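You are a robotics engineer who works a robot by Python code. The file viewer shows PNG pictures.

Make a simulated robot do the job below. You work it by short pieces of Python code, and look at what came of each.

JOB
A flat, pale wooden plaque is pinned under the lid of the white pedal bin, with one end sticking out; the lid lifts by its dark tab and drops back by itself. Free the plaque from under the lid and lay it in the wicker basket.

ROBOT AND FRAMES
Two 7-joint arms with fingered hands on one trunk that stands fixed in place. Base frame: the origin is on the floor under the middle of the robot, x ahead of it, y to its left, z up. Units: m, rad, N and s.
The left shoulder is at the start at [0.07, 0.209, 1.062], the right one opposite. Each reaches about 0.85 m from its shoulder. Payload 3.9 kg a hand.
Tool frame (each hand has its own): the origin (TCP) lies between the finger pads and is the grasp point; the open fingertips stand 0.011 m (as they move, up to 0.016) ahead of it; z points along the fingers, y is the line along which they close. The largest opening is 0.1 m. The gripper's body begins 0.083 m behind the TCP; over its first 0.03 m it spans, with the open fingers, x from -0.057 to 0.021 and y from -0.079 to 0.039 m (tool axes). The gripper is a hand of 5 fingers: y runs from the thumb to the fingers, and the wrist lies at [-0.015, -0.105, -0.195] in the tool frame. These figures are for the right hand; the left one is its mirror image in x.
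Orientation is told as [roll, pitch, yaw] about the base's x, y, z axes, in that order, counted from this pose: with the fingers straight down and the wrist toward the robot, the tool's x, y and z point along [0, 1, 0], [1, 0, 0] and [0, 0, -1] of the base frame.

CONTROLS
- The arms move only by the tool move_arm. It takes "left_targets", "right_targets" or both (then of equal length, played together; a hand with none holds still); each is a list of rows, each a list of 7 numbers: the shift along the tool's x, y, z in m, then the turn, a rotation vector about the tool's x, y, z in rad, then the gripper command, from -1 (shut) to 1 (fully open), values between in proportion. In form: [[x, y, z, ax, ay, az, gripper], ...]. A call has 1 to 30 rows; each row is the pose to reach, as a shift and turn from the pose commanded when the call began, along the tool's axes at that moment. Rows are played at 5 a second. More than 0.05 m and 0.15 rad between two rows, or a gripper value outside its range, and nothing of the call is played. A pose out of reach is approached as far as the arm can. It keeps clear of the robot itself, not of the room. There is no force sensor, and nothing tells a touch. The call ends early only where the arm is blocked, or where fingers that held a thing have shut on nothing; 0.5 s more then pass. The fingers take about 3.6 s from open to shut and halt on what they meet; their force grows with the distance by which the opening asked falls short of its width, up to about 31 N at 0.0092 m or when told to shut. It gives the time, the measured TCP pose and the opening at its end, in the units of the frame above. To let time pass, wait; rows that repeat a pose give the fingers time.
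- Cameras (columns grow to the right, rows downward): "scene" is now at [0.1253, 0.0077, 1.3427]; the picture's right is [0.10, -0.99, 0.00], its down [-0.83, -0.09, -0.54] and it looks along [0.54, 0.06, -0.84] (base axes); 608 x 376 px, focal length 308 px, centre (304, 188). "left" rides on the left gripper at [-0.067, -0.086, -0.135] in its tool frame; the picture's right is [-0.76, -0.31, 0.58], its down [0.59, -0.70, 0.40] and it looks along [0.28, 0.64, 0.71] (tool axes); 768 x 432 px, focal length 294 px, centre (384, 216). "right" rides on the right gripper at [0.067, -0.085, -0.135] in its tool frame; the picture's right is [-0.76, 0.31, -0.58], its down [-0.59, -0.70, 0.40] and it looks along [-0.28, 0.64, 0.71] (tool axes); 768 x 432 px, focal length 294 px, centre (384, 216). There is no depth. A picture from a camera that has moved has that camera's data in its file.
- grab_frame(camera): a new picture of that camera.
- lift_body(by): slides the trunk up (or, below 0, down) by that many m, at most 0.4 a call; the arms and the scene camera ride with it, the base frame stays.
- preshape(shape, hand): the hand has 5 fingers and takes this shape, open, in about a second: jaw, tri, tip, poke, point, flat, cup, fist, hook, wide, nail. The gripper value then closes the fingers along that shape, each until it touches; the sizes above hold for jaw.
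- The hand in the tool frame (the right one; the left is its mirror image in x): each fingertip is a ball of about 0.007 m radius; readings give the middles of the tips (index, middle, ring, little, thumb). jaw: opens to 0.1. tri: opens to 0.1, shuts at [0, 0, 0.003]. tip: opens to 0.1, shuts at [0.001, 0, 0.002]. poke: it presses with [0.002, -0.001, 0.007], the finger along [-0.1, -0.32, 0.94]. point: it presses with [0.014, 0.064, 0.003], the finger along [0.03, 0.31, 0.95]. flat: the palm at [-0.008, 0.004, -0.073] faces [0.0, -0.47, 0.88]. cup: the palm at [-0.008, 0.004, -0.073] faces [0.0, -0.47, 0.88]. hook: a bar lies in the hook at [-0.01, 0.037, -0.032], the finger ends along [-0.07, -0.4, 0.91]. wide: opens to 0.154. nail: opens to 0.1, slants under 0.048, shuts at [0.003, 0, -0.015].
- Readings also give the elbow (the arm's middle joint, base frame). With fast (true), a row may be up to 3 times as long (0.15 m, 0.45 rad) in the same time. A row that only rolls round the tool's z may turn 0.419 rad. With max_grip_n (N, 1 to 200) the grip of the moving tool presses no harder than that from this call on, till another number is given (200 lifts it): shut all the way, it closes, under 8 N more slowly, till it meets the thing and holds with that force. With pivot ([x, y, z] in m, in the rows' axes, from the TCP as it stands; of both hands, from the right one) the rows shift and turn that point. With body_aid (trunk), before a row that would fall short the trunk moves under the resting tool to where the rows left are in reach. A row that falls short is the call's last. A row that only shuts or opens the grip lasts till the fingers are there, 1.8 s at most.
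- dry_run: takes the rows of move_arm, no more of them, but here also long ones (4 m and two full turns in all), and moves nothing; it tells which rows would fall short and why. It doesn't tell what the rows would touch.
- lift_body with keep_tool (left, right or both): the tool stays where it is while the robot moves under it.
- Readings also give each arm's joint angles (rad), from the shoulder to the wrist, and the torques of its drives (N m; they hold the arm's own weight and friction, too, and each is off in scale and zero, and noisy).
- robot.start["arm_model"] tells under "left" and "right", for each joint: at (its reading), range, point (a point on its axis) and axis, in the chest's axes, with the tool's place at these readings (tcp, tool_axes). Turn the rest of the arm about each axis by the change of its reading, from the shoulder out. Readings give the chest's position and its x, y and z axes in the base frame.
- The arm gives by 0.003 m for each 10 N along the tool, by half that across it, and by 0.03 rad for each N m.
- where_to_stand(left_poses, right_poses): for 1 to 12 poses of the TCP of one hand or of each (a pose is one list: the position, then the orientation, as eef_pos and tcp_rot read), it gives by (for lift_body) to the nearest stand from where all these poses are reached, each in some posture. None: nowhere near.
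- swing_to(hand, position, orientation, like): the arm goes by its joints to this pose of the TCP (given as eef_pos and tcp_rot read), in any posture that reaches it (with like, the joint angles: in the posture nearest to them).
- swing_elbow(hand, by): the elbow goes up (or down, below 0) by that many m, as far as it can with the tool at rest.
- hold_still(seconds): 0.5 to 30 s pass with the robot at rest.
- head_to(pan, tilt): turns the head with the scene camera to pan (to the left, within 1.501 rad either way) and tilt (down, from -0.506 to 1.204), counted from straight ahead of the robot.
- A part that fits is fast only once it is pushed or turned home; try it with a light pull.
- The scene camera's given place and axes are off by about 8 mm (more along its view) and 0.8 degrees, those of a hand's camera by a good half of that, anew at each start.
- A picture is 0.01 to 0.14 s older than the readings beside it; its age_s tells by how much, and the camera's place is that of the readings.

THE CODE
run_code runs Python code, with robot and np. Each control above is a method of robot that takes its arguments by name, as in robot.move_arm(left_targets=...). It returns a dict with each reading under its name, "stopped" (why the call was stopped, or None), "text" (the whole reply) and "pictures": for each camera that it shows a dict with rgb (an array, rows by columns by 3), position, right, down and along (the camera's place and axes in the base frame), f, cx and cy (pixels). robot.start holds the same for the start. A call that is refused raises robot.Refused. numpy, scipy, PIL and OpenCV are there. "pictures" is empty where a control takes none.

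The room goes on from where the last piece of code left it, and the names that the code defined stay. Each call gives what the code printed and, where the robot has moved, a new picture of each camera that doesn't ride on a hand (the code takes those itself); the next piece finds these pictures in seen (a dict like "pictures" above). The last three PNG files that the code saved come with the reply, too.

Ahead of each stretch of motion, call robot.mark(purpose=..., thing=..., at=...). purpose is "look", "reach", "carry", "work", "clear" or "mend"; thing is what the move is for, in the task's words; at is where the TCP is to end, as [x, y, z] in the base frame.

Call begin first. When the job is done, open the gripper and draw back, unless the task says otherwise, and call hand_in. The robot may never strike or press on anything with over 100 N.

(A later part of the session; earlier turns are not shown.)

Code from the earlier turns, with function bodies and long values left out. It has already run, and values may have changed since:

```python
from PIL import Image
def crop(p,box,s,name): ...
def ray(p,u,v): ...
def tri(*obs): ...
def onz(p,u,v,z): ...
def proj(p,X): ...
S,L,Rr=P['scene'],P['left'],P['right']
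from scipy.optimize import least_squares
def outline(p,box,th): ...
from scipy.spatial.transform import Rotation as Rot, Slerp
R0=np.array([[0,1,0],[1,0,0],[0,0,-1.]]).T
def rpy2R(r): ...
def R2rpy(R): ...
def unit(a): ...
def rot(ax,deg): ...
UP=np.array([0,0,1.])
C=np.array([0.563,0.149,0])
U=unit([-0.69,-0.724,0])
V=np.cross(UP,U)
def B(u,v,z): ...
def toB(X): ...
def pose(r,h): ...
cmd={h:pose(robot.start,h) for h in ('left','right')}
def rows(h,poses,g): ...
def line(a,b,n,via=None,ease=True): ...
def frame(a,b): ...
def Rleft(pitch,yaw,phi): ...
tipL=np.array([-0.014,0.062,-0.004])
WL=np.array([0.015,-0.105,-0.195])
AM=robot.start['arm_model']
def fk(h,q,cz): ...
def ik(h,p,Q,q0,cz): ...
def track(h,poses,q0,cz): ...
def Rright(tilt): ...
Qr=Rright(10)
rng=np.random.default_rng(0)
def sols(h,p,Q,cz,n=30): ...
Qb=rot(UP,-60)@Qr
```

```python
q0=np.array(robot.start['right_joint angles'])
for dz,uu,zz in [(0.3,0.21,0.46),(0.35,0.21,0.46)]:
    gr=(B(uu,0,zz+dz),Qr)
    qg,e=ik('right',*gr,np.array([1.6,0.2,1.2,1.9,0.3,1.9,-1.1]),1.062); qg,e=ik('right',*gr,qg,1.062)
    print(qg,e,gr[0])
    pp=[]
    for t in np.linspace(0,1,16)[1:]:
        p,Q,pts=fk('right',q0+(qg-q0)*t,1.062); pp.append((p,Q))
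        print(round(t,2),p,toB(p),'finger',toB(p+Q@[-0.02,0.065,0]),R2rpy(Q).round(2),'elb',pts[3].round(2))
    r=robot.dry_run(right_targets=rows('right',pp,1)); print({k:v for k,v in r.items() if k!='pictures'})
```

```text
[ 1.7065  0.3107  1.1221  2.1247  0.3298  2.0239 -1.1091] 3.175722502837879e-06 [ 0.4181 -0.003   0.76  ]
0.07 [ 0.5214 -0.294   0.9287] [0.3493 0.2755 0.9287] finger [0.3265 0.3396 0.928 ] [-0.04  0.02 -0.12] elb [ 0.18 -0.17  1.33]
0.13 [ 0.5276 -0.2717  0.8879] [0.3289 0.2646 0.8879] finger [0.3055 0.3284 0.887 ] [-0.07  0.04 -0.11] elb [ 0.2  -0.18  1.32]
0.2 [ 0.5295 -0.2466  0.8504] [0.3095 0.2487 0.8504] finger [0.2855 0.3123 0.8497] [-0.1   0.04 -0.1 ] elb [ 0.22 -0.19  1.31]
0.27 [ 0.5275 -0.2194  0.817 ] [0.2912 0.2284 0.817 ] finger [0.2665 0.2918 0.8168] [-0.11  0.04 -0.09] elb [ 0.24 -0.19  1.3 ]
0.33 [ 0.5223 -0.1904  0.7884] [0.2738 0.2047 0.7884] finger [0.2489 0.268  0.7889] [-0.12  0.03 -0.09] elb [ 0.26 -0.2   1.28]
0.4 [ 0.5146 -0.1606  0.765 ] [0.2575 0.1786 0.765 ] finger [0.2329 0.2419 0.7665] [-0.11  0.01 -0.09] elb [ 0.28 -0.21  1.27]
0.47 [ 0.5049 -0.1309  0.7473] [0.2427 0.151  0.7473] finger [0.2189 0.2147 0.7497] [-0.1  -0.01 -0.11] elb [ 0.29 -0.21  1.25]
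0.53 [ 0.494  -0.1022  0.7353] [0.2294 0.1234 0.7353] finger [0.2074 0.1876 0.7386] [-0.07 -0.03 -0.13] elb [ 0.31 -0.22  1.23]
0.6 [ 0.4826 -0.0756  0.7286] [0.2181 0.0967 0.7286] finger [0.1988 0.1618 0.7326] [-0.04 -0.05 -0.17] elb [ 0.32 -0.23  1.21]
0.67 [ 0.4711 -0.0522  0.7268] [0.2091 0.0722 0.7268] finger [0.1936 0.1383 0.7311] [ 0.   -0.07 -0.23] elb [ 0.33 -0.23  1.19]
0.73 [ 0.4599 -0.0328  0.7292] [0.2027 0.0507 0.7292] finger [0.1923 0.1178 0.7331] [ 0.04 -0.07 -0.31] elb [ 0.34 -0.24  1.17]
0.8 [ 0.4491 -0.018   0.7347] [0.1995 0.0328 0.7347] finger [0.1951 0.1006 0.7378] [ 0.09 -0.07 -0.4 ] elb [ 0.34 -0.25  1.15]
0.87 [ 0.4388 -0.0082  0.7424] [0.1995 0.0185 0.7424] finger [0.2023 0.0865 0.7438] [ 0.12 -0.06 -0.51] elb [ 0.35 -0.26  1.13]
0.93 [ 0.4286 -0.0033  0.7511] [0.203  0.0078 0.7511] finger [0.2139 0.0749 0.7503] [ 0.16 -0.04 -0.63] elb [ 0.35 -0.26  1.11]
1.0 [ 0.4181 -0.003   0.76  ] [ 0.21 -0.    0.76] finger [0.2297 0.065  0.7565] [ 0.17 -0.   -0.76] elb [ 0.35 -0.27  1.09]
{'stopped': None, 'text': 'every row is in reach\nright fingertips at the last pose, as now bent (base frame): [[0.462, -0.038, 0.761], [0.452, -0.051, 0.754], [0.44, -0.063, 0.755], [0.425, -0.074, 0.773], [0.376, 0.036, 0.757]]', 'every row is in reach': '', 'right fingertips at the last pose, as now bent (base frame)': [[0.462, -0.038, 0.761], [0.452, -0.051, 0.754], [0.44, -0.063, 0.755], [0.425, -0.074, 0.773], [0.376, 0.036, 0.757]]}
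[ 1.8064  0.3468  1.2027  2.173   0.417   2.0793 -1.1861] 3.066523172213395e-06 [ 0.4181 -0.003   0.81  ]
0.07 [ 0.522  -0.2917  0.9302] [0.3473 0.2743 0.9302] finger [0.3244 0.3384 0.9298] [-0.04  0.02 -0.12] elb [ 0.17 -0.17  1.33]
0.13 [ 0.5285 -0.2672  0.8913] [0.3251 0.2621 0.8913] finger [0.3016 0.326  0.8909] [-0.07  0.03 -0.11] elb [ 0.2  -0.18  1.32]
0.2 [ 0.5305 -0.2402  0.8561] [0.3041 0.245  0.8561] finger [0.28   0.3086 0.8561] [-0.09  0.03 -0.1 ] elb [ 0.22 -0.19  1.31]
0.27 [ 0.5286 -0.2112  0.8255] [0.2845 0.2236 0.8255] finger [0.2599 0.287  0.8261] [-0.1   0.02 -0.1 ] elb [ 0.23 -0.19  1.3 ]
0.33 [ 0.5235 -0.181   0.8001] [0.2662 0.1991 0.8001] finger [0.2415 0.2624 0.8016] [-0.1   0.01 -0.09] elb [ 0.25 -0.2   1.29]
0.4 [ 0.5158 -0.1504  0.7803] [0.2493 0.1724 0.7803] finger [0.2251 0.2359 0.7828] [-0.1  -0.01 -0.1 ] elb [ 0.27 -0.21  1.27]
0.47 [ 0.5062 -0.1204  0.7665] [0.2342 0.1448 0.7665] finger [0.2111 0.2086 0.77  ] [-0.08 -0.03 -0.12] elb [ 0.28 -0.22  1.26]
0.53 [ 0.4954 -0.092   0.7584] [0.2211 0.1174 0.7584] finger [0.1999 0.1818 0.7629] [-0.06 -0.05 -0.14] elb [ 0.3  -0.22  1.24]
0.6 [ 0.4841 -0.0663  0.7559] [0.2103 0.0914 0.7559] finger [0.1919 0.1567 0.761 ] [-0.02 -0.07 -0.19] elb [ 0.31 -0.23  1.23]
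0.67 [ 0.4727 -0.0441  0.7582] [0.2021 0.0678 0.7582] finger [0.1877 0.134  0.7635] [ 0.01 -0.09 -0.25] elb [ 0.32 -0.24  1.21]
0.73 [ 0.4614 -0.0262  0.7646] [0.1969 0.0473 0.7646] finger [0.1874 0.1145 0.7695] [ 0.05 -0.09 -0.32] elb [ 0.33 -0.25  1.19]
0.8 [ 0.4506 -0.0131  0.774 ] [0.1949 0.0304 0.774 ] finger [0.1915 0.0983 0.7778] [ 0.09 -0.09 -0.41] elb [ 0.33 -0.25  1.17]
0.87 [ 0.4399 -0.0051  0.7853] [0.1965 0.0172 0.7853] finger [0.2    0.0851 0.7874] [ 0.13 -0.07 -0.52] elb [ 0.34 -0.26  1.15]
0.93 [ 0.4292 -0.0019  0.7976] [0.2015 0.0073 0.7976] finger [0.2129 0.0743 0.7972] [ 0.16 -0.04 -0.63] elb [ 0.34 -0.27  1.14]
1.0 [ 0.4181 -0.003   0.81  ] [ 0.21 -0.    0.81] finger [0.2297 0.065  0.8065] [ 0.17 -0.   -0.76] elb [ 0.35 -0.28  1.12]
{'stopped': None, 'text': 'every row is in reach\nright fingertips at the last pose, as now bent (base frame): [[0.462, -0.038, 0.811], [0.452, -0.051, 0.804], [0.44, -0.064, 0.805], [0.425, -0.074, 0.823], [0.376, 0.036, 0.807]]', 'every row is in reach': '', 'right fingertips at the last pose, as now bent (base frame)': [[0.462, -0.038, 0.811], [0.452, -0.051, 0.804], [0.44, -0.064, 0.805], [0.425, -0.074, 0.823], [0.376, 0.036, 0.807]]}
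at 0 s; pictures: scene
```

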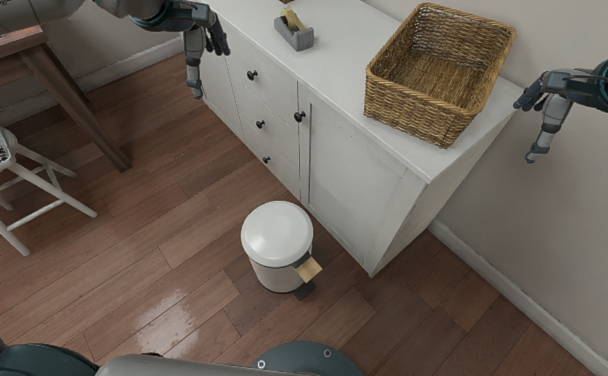

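```python
from scipy.interpolate import PchipInterpolator, CubicSpline
def spline(keys,n,ts=None,ease=0.4):
    ts=np.linspace(0,1,len(keys)) if ts is None else np.array(ts)
    Q0=keys[0][1]; Y=np.array([[*p,*Rot.from_matrix(Q@Q0.T).as_rotvec()] for p,Q in keys])
    s=PchipInterpolator(ts,Y); out=[]
    for i in range(1,n+1):
        t=i/n; t=min(1,(1-ease)*t+ease*(3*t*t-2*t**3)); y=s(t); out.append((y[:3],Rot.from_rotvec(y[3:]).as_matrix()@Q0))
    return out
def maxstep(h,pp):
    a=[cmd[h]]+pp
    return max(np.linalg.norm(a[i+1][0]-a[i][0]) for i in range(len(pp))), max(Rot.from_matrix(a[i+1][1]@a[i][1].T).magnitude() for i in range(len(pp)))
dz=0.3
gr=(B(0.21,0,0.46+dz),Qr)
for x1,z1,r1 in [(0.505,0.955,0),(0.505,0.955,-0.1),(0.505,0.955,0.1),(0.5,0.94,0),(0.51,0.945,0)]:
    keys=[cmd['right'],(np.array([x1,-0.2,z1]),rpy2R([r1,0,-0.11])),(np.array([0.495,-0.07,0.86]),rpy2R([0.04,-0.05,-0.2])),gr]
    pp=spline(keys,16,[0,0.27,0.62,1]); print(maxstep('right',pp)); print(robot.dry_run(right_targets=rows('right',pp,1))['text'].split('\n')[0])
    print(track('right',pp,q0,1.062))
```

```text
(np.float64(0.03776696561197565), 0.10795366038874282)
right hand would fall short: row 3, 4, 5, 6, 7, 8, 9, 10, 11, 12, 13, 14, 15, 16 (row 3: the arm would meet the robot's body; short by 0.018 m and 0.0 rad; another posture of the arm reaches the last pose; with body_aid the robot looks for a place from which the rows are in reach)
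(array([ 2.5643, -0.4014,  0.6546,  2.0982, -1.1555, -0.811 ,  3.002 ]), np.float64(1.8240690712760088))
(np.float64(0.03776696561197565), 0.10708836026444672)
right hand would fall short: row 2, 3, 4, 5, 6, 7, 8, 9, 10, 11, 12, 13, 14, 15, 16 (row 2: the arm would meet the robot's body; short by 0.004 m and 0.0 rad; another posture of the arm reaches the last pose; with body_aid the robot looks for a place from which the rows are in reach)
(array([ 2.5643, -0.4014,  0.6546,  2.0982, -1.1555, -0.811 ,  3.002 ]), np.float64(2.0591199021511524))
(np.float64(0.03776696561197565), 0.10863538760451041)
right hand would fall short: row 4, 5, 6, 7, 8, 9, 10, 11, 12, 13, 14, 15, 16 (row 4: the arm would meet the robot's body; short by 0.026 m and 0.017 rad; another posture of the arm reaches the last pose; with body_aid the robot looks for a place from which the rows are in reach)
(array([ 2.3086, -0.1512,  0.7454,  2.1247,  1.1157,  1.2096, -0.5438]), np.float64(1.4590201381372183))
(np.float64(0.03462835231027023), 0.10795366038874282)
right hand would fall short: row 3, 4, 5, 6, 7, 8, 9, 10, 11, 12, 13, 14, 15, 16 (row 3: the arm would meet the robot's body; short by 0.016 m and 0.0 rad; another posture of the arm reaches the last pose; with body_aid the robot looks for a place from which the rows are in reach)
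(array([ 2.3116, -0.1545,  0.7441,  2.1247,  1.1197,  1.2049, -0.5417]), np.float64(1.2800770050196368))
(np.float64(0.03563992577682612), 0.10795366038874282)
right hand would fall short: row 3, 4, 5, 6, 7, 8, 9, 10, 11, 12, 13, 14, 15, 16 (row 3: the arm would meet the robot's body; short by 0.005 m and 0.0 rad; another posture of the arm reaches the last pose; with body_aid the robot looks for a place from which the rows are in reach)
(array([ 2.3109, -0.1537,  0.7444,  2.1247,  1.1188,  1.206 , -0.5422]), np.float64(0.827895429296328))
at 0 s; pictures: scene
```

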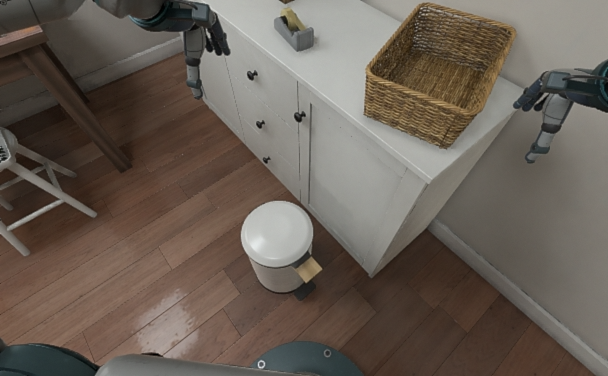

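```python
import itertools
res=[]
for x1,y1,z1,r1,p1 in itertools.product([0.47,0.49],[-0.26],[0.87,0.89],[-0.1,0.05],[0,0.12]):
    keys=[cmd['right'],(np.array([x1,y1,z1]),rpy2R([r1,p1,-0.11])),(np.array([0.48,-0.1,0.83]),rpy2R([r1/2,0,-0.16])),gr]
    pp=spline(keys,16,[0,0.25,0.6,1]); t=robot.dry_run(right_targets=rows('right',pp,1))['text'].split('\n')[0]
    print(x1,y1,z1,r1,p1,np.round(maxstep('right',pp),3),t[:170])
```

```text
0.47 -0.26 0.87 -0.1 0 [0.04  0.119] every row is in reach
0.47 -0.26 0.87 -0.1 0.12 [0.04  0.118] every row is in reach
0.47 -0.26 0.87 0.05 0 [0.04  0.116] right hand would fall short: row 7, 8, 9, 10, 11, 12, 13, 14, 15, 16 (row 7: the arm would meet the robot's body; short by 0.007 m and 0.0 rad; another posture of the arm
0.47 -0.26 0.87 0.05 0.12 [0.04  0.116] every row is in reach
0.47 -0.26 0.89 -0.1 0 [0.041 0.119] right hand would fall short: row 6, 7, 8, 9, 10, 11, 12, 13, 14, 15, 16 (row 6: the arm would meet the robot's body; short by 0.011 m and 0.0 rad; another posture of the 
0.47 -0.26 0.89 -0.1 0.12 [0.041 0.118] right hand would fall short: row 8, 9, 10, 11, 12, 13, 14, 15, 16 (row 8: the arm would meet the robot's body; short by 0.019 m and 0.017 rad; another posture of the arm 
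0.47 -0.26 0.89 0.05 0 [0.041 0.116] right hand would fall short: row 8, 9, 10, 11, 12, 13, 14, 15, 16 (row 8: the arm would meet the robot's body; short by 0.039 m and 0.017 rad; another posture of the arm 
0.47 -0.26 0.89 0.05 0.12 [0.041 0.116] every row is in reach
0.49 -0.26 0.87 -0.1 0 [0.04  0.119] every row is in reach
0.49 -0.26 0.87 -0.1 0.12 [0.04  0.118] every row is in reach
0.49 -0.26 0.87 0.05 0 [0.04  0.116] every row is in reach
0.49 -0.26 0.87 0.05 0.12 [0.04  0.116] every row is in reach
0.49 -0.26 0.89 -0.1 0 [0.041 0.119] every row is in reach
0.49 -0.26 0.89 -0.1 0.12 [0.041 0.118] right hand would fall short: row 8, 9, 10, 11, 12, 13, 14, 15, 16 (row 8: the arm would meet the robot's body; short by 0.037 m and 0.035 rad; another posture of the arm 
0.49 -0.26 0.89 0.05 0 [0.041 0.116] every row is in reach
0.49 -0.26 0.89 0.05 0.12 [0.041 0.116] every row is in reach
at 0 s; pictures: scene
```

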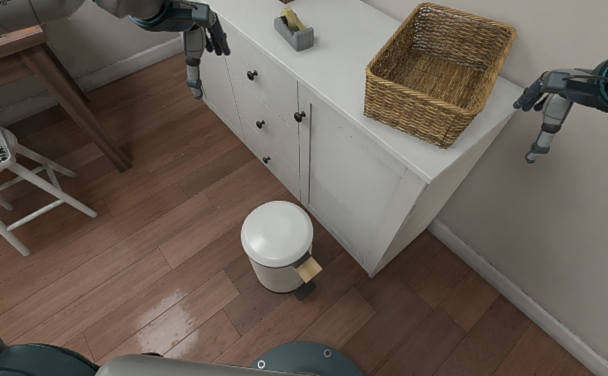

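```python
keys=[cmd['right'],(np.array([0.475,-0.26,0.872]),rpy2R([-0.03,0.10,-0.11])),(np.array([0.48,-0.1,0.835]),rpy2R([-0.02,0,-0.16])),gr]
pr=spline(keys,17,[0,0.25,0.6,1])
Ql=Rleft(20,-5,25)
gl=(B(0.125,-0.11,0.375+dz)-Ql@tipL,Ql)
pl=line(cmd['left'],gl,17,via=[0.49,0.2,0.78])
HP=np.array([[x,y,z] for x in(-0.058,0.024) for y,z in[(0.067,0.011),(0.06,-0.05),(0.04,-0.1),(-0.068,0.011)]]+[[0.1,-0.085,-0.135]])
def segd(p,a,b): a=np.array(a);b=np.array(b);t=np.clip((p-a)@(b-a)/((b-a)@(b-a)),0,1);return np.linalg.norm(p-a-t*(b-a))
for p,Q in pr:
    W=p+HP@Q.T; b=toB(W)
    d=np.linalg.norm(np.maximum(0,np.c_[b[:,0]-0.295,0.225-b[:,1],b[:,2]-0.80]),axis=1).min()
    db=min(min(segd(w[:2],[0.575,-0.265],[0.69,-0.06]),segd(w[:2],[0.575,-0.265],[0.88,-0.42])) for w in W)
    print(p,'board',round(d,3),'basket',round(db,3))
print(maxstep('left',pl),maxstep('right',pr))
print(robot.dry_run(left_targets=rows('left',pl,1),right_targets=rows('right',pr,1))['text'])
```

```text
[ 0.5022 -0.3068  0.9518] board 0.14 basket 0.025
[ 0.493  -0.2991  0.9288] board 0.115 basket 0.023
[ 0.4841 -0.2883  0.9053] board 0.09 basket 0.024
[ 0.4772 -0.2742  0.8846] board 0.068 basket 0.031
[ 0.475  -0.2571  0.8703] board 0.052 basket 0.04
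[ 0.4756 -0.2318  0.8612] board 0.043 basket 0.051
[ 0.4769 -0.1979  0.8544] board 0.039 basket 0.039
[ 0.4783 -0.1605  0.8486] board 0.036 basket 0.052
[ 0.4796 -0.1254  0.8424] board 0.032 basket 0.068
[ 0.48   -0.0983  0.8343] board 0.036 basket 0.082
[ 0.4772 -0.077   0.8242] board 0.046 basket 0.096
[ 0.4704 -0.0579  0.8133] board 0.063 basket 0.114
[ 0.4608 -0.0412  0.8018] board 0.083 basket 0.134
[ 0.4498 -0.0275  0.7903] board 0.104 basket 0.156
[ 0.4384 -0.0167  0.7792] board 0.124 basket 0.172
[ 0.4276 -0.0086  0.7689] board 0.142 basket 0.184
[ 0.4181 -0.003   0.76  ] board 0.158 basket 0.194
(np.float64(0.03054143631136471), 0.07771525508474962) (np.float64(0.03784846519792399), 0.11036485133920346)
every row is in reach
left fingertips at the last pose, as now bent (base frame): [[0.393, 0.133, 0.663], [0.398, 0.14, 0.647], [0.399, 0.152, 0.635], [0.389, 0.176, 0.632], [0.289, 0.106, 0.627]]
right fingertips at the last pose, as now bent (base frame): [[0.462, -0.038, 0.761], [0.452, -0.051, 0.754], [0.44, -0.063, 0.755], [0.425, -0.074, 0.773], [0.376, 0.036, 0.757]]
at 0 s; pictures: scene
```

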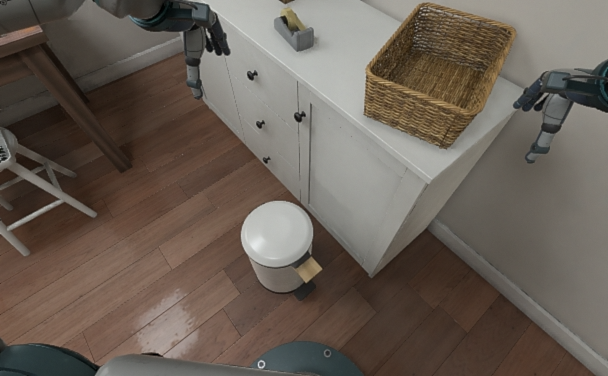

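```python
def show(r,hs=('left','right')):
    print('stopped',r['stopped'],'t',r['time'],'chest',r['chest position'])
    for h in hs:
        print(h,r[h+'_eef_pos'],toB(r[h+'_eef_pos']),r[h+'_tcp_rot'],'open',r[h+'_opening'],'\n  q',r[h+'_joint angles'],'elb',r[h+'_elbow'],'\n  tq',r[h+'_joint torques'],'\n  tips',r[h+'_fingertips'])
def move(left=None,right=None,gl=1,gr=1,**kw):
    global last
    a={}
    if left: a['left_targets']=rows('left',left,gl)
    if right: a['right_targets']=rows('right',right,gr)
    r=robot.move_arm(**a,**kw); last=r
    for h,pp in (('left',left),('right',right)):
        if pp: cmd[h]=pp[-1] if (r['stopped'] is None and np.linalg.norm(pp[-1][0]-r[h+'_eef_pos'])<0.005) else pose(r,h)
    show(r,[h for h,pp in (('left',left),('right',right)) if pp]); return r
def grab(*cs):
    o={}
    for c in cs:
        o[c]=robot.grab_frame(camera=c)['pictures'][c]
        if c!='scene': Image.fromarray(o[c]['rgb']).save(c[0]+'.png')
    return o
robot.mark(purpose='reach',thing='wooden plaque and dark tab of the lid',at=list(map(float,gr[0])))
r=move(left=pl,right=pr)
print(r['text'][:300])
P1=grab('left','right','scene')
```

```text
stopped None t 3.9 chest [0.0004, -0.0001, 1.0622]
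left [0.3416, 0.1235, 0.6458] [ 0.1712 -0.1427  0.6458] [-1.063, -0.267, 0.264] open 0.0998 
  q [2.314, 2.524, -0.162, 2.021, 0.044, -0.328, -1.703] elb [-0.0872, 0.3674, 0.8811] 
  tq [-1.56, -3.71, 3.08, 7.89, 0.27, -1.03, 0.15] 
  tips [[-0.0062, 0.0547, 0.0002], [0.0105, 0.0566, 0.0033], [0.0275, 0.0587, 0.0004], [0.0431, 0.0541, -0.0216], [0.0005, -0.058, 0.0032]]
right [0.4177, -0.0032, 0.7618] [ 0.2104 -0.0002  0.7618] [0.175, 0.002, -0.764] open 0.1 
  q [2.358, -0.195, 0.73, 2.131, 1.178, 1.141, -0.513] elb [0.283, -0.1348, 1.243] 
  tq [11.31, 5.38, 2.44, -4.04, -0.21, 0.4, 0.03] 
  tips [[0.0065, 0.0556, -0.0005], [-0.0108, 0.0568, 0.0042], [-0.0286, 0.0573, 0.0002], [-0.0435, 0.0529, -0.0208], [-0.0002, -0.0588, 0.0027]]
time: 3.9
left_eef_pos: [0.3416, 0.1235, 0.6458]
left_tcp_rot: [-1.063, -0.267, 0.264]
left_opening: 0.0998
left_shape: jaw
left_fingertips: [[-0.0062, 0.0547, 0.0002], [0.0105, 0.0566, 0.0033], [0.0275, 0.0587, 0.0004], [0.0431, 0.0541, -0.0216], [0.0005, -0.058, 0.0032]]
left_joint angles: [2.314,
at 4 s; pictures: scene, l.png, r.png
```

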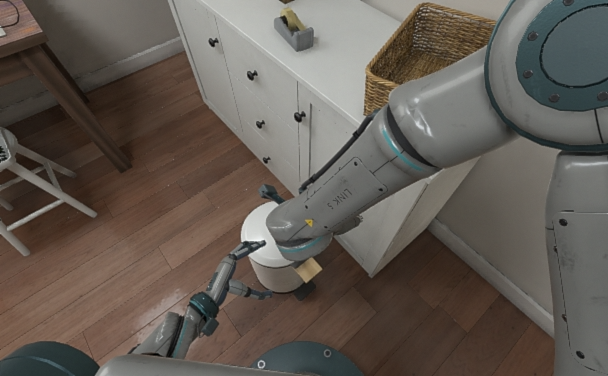

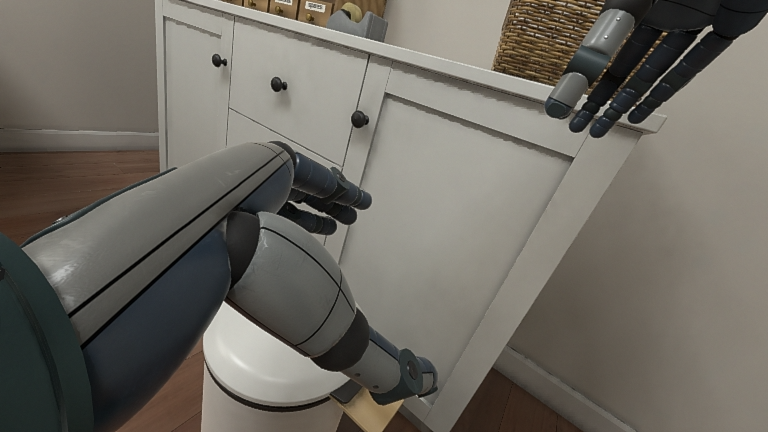

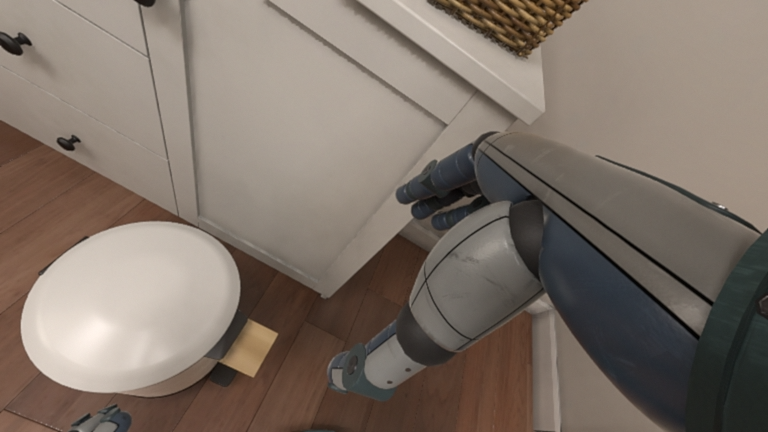

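```python
crop(P1['left'],(300,350,430,432),8,'l.png')
crop(P1['right'],(180,290,300,400),8,'r.png')
c=outline(P1['right'],(15,218,245,396),150)
for z in (0.35,0.365,0.38):
    X=np.array([onz(P1['right'],u+.5,v+.5,z) for u,v in c])
    f=least_squares(lambda q:np.hypot(X[:,0]-q[0],X[:,1]-q[1])-q[2],[.55,.14,.11],loss='cauchy',f_scale=.001); print(z,f.x,np.median(abs(f.fun)))
```

```text
0.35 [-5.9908 15.2767 16.6027] 0.0012890287305591386
0.365 [-4.1343 11.0553 11.9876] 0.0012669290851636816
0.38 [0.6033 0.0692 0.0212] 0.0015003364086340568
at 4 s; pictures: l.png, r.png
```

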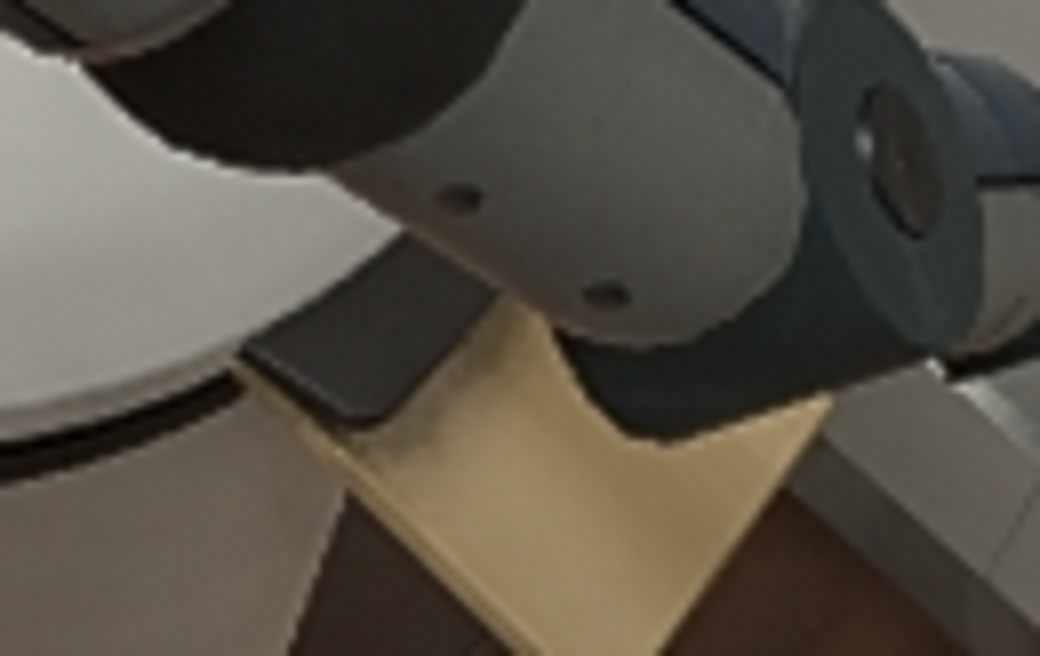

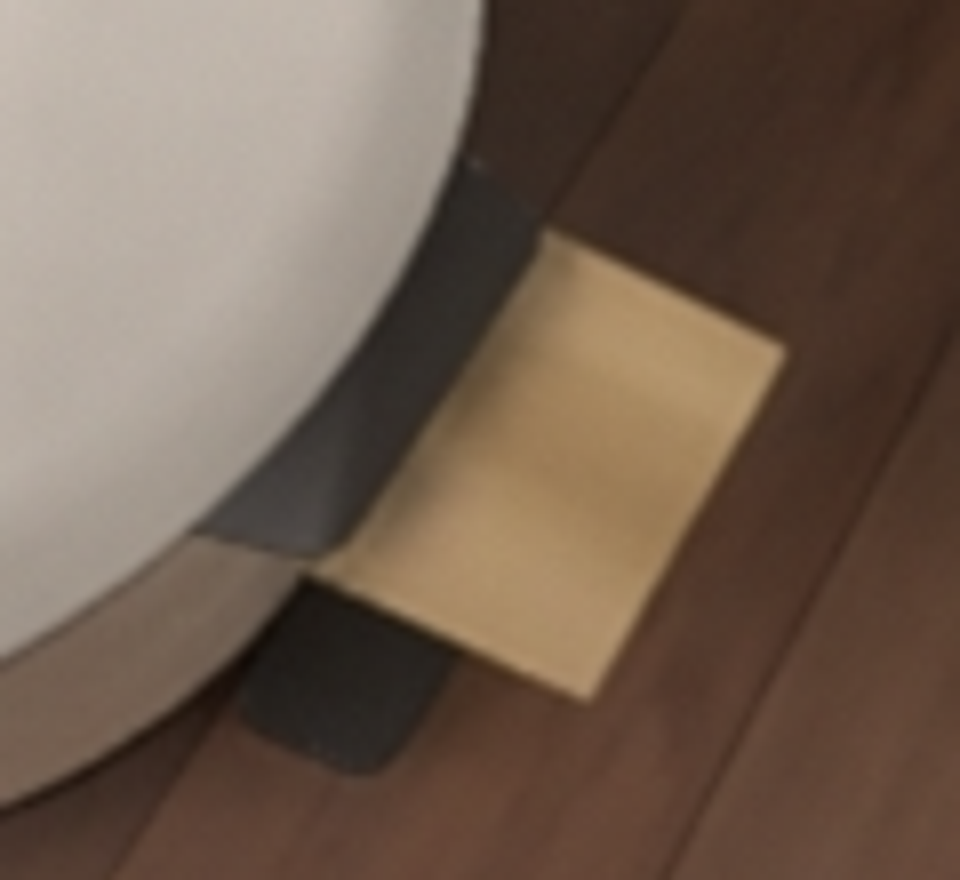

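```python
L1,R1=P1['left'],P1['right']
a=tri((L1,300+835/8,350+398/8),(R1,180+788/8,290+348/8),(L,717.75,333.25));print('A',a,toB(a[0]))
a=tri((L1,300+238/8,350+352/8),(R1,180+192/8,290+535/8),(L,620+333/8,300+537/8));print('tabB0',a,toB(a[0]))
a=tri((L1,300+372/8,350+425/8),(R1,180+335/8,290+557/8),(L,620+475/8,300+536/8));print('tabB',a,toB(a[0]))
if abs(a[0][2]-0.36)<0.02:
    robot.mark(purpose='reach',thing='wooden plaque and dark tab of the lid',at=list(map(float,B(0.21,0,0.46))))
    r=robot.lift_body(by=-0.3); show(r); last=r
    cmd={h:(cmd[h][0]-0.3*UP,cmd[h][1]) for h in cmd}
    P2=grab('left','right','scene')
```

```text
A (array([ 0.4525, -0.0179,  0.3503]), [0.0012, 0.0017, 0.0014]) [0.197  0.0352 0.3503]
tabB0 (array([0.454 , 0.0908, 0.3563]), [0.0015, 0.0013, 0.0013]) [ 0.1173 -0.0387  0.3563]
tabB (array([0.4418, 0.0692, 0.3573]), [0.001, 0.0013, 0.0011]) [ 0.1413 -0.0327  0.3573]
stopped None t 8.1 chest [0.0012, -0.0001, 0.7614]
left [0.3418, 0.1231, 0.346] [ 0.1714 -0.1423  0.346 ] [-1.063, -0.267, 0.262] open 0.0998 
  q [2.314, 2.512, -0.166, 2.026, 0.079, -0.325, -1.733] elb [-0.0851, 0.3719, 0.5825] 
  tq [-0.23, -2.64, 2.57, 7.31, 0.23, -1.12, 0.07] 
  tips [[-0.0062, 0.0547, 0.0002], [0.0105, 0.0566, 0.0033], [0.0275, 0.0587, 0.0004], [0.0431, 0.0541, -0.0216], [0.0005, -0.058, 0.0032]]
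right [0.4174, -0.0038, 0.4627] [0.2111 0.     0.4627] [0.175, 0.002, -0.762] open 0.1 
  q [2.361, -0.19, 0.731, 2.133, 1.18, 1.143, -0.518] elb [0.2819, -0.1367, 0.9444] 
  tq [10.87, 4.4, 2.35, -4.42, -0.24, 0.46, 0.13] 
  tips [[0.0065, 0.0556, -0.0005], [-0.0108, 0.0568, 0.0042], [-0.0286, 0.0573, 0.0002], [-0.0435, 0.0529, -0.0208], [-0.0002, -0.0588, 0.0027]]
at 8 s; pictures: scene, l.png, r.png
```

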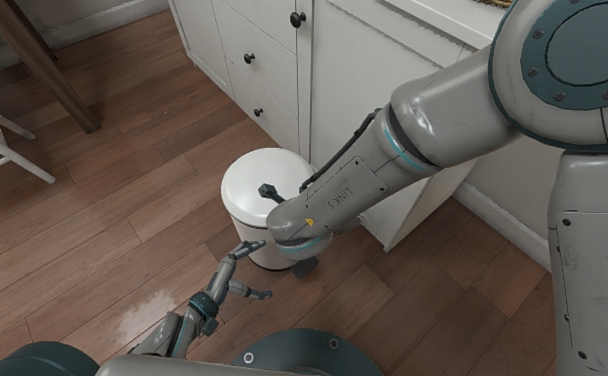

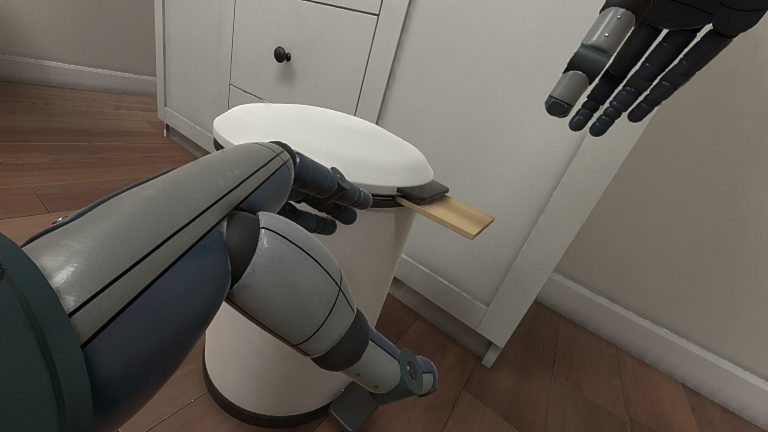

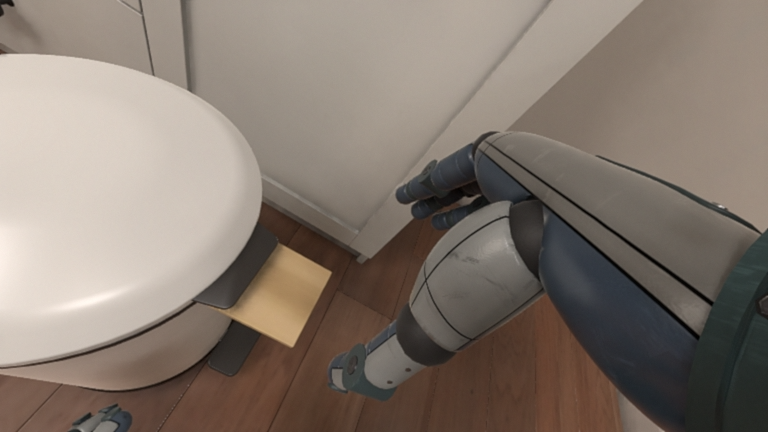

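```python
L2,R2=P2['left'],P2['right']
def avg(c,n=6):
    ps=[robot.grab_frame(camera=c)['pictures'][c] for _ in range(n)]
    p=dict(ps[0]); p['rgb']=np.mean([q['rgb'] for q in ps],0).astype(np.uint8); return p
crop(L2,(380,165,505,250),10,'l.png')
crop(R2,(180,210,345,360),7,'r.png')
crop(L2,(530,0,730,150),6,'l2.png')
```

```text
at 8 s; pictures: l.png, r.png, l2.png
```

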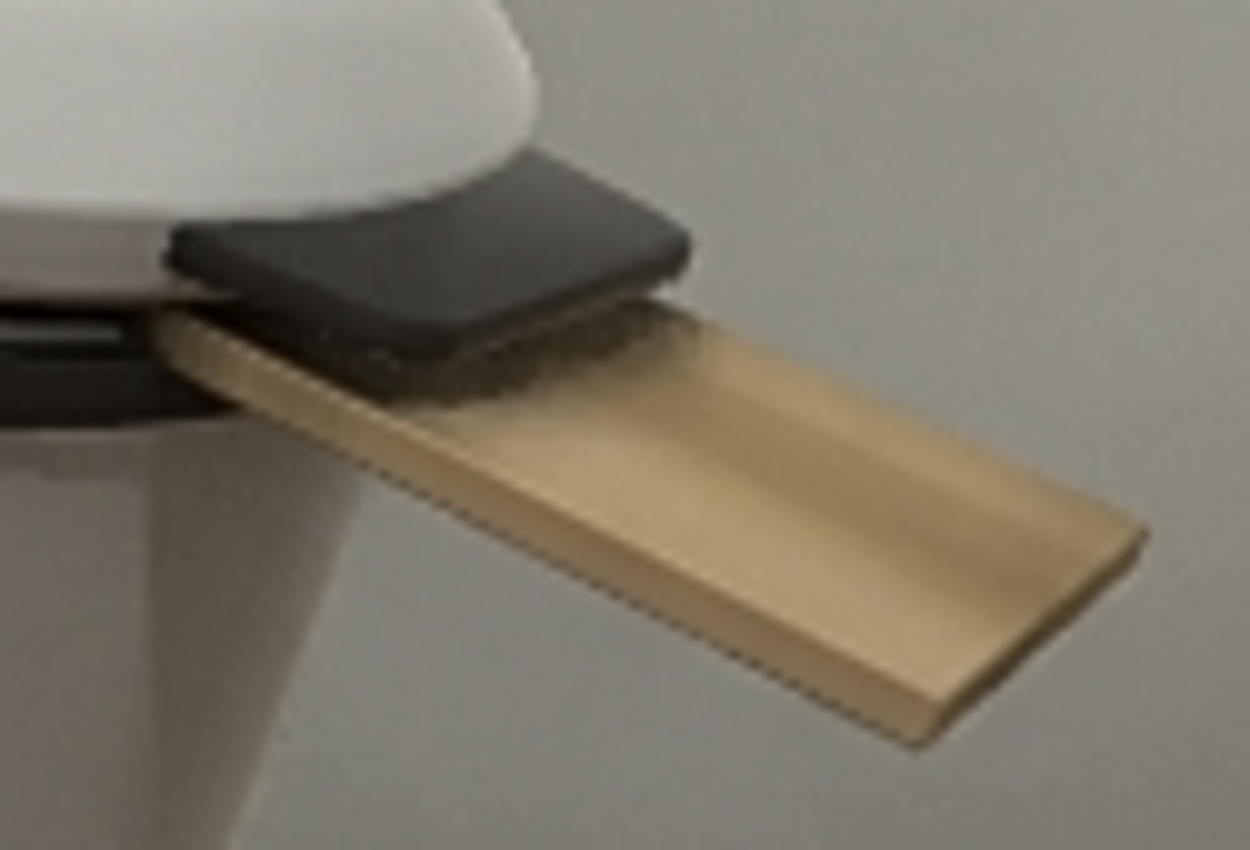

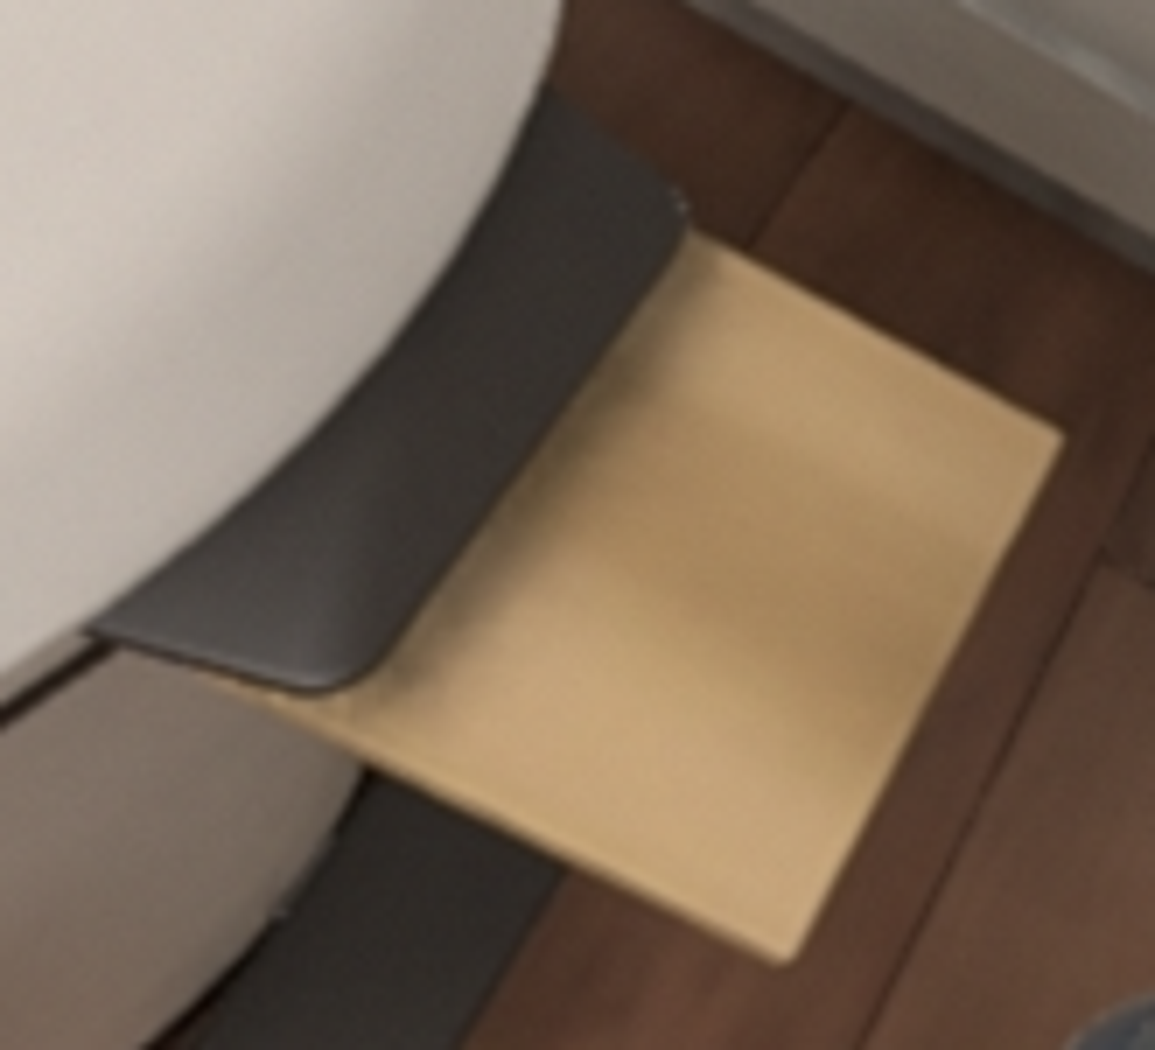

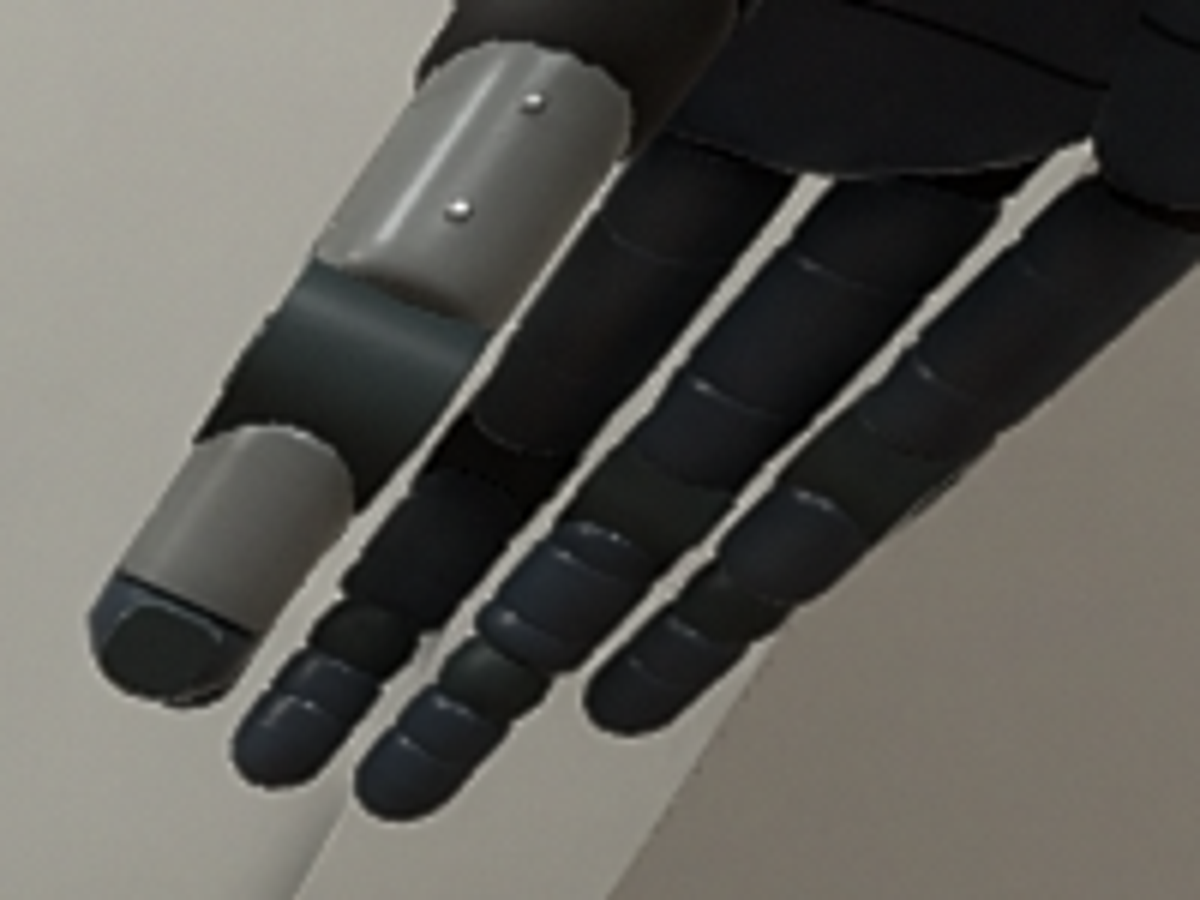

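```python
from PIL import ImageDraw
def tipsW(r,h):
    p,Q=pose(r,h); return p+np.array(r[h+'_fingertips'])@Q.T
def over(p,box,s,name,balls=(),pts=(),lines=()):
    im=Image.fromarray(p['rgb']).crop(box); im=im.resize((im.width*s,im.height*s),Image.BICUBIC); d=ImageDraw.Draw(im)
    f=lambda X:(proj(p,X)-box[:2])*s
    for X in balls:
        n=unit(X-p['position']); a=unit(np.cross(n,[0.3,0.2,1])); b=np.cross(n,a)
        if (X-p['position'])@p['along']>0: d.line([tuple(f(X+0.007*(a*np.cos(t)+b*np.sin(t)))) for t in np.linspace(0,2*np.pi,30)],fill=(255,0,0))
    for X in pts:
        x,y=f(X); d.ellipse([x-3,y-3,x+3,y+3],fill=(0,255,0))
    for l in lines: d.line([tuple(f(X)) for X in l],fill=(0,255,255))
    im.save(name)
r2=last
T=np.r_[tipsW(r2,'left'),tipsW(r2,'right')]
over(L2,(270,30,680,420),3,'l.png',T)
over(R2,(300,140,520,420),4,'r.png',T)
```

```text
at 8 s; pictures: l.png, r.png
```

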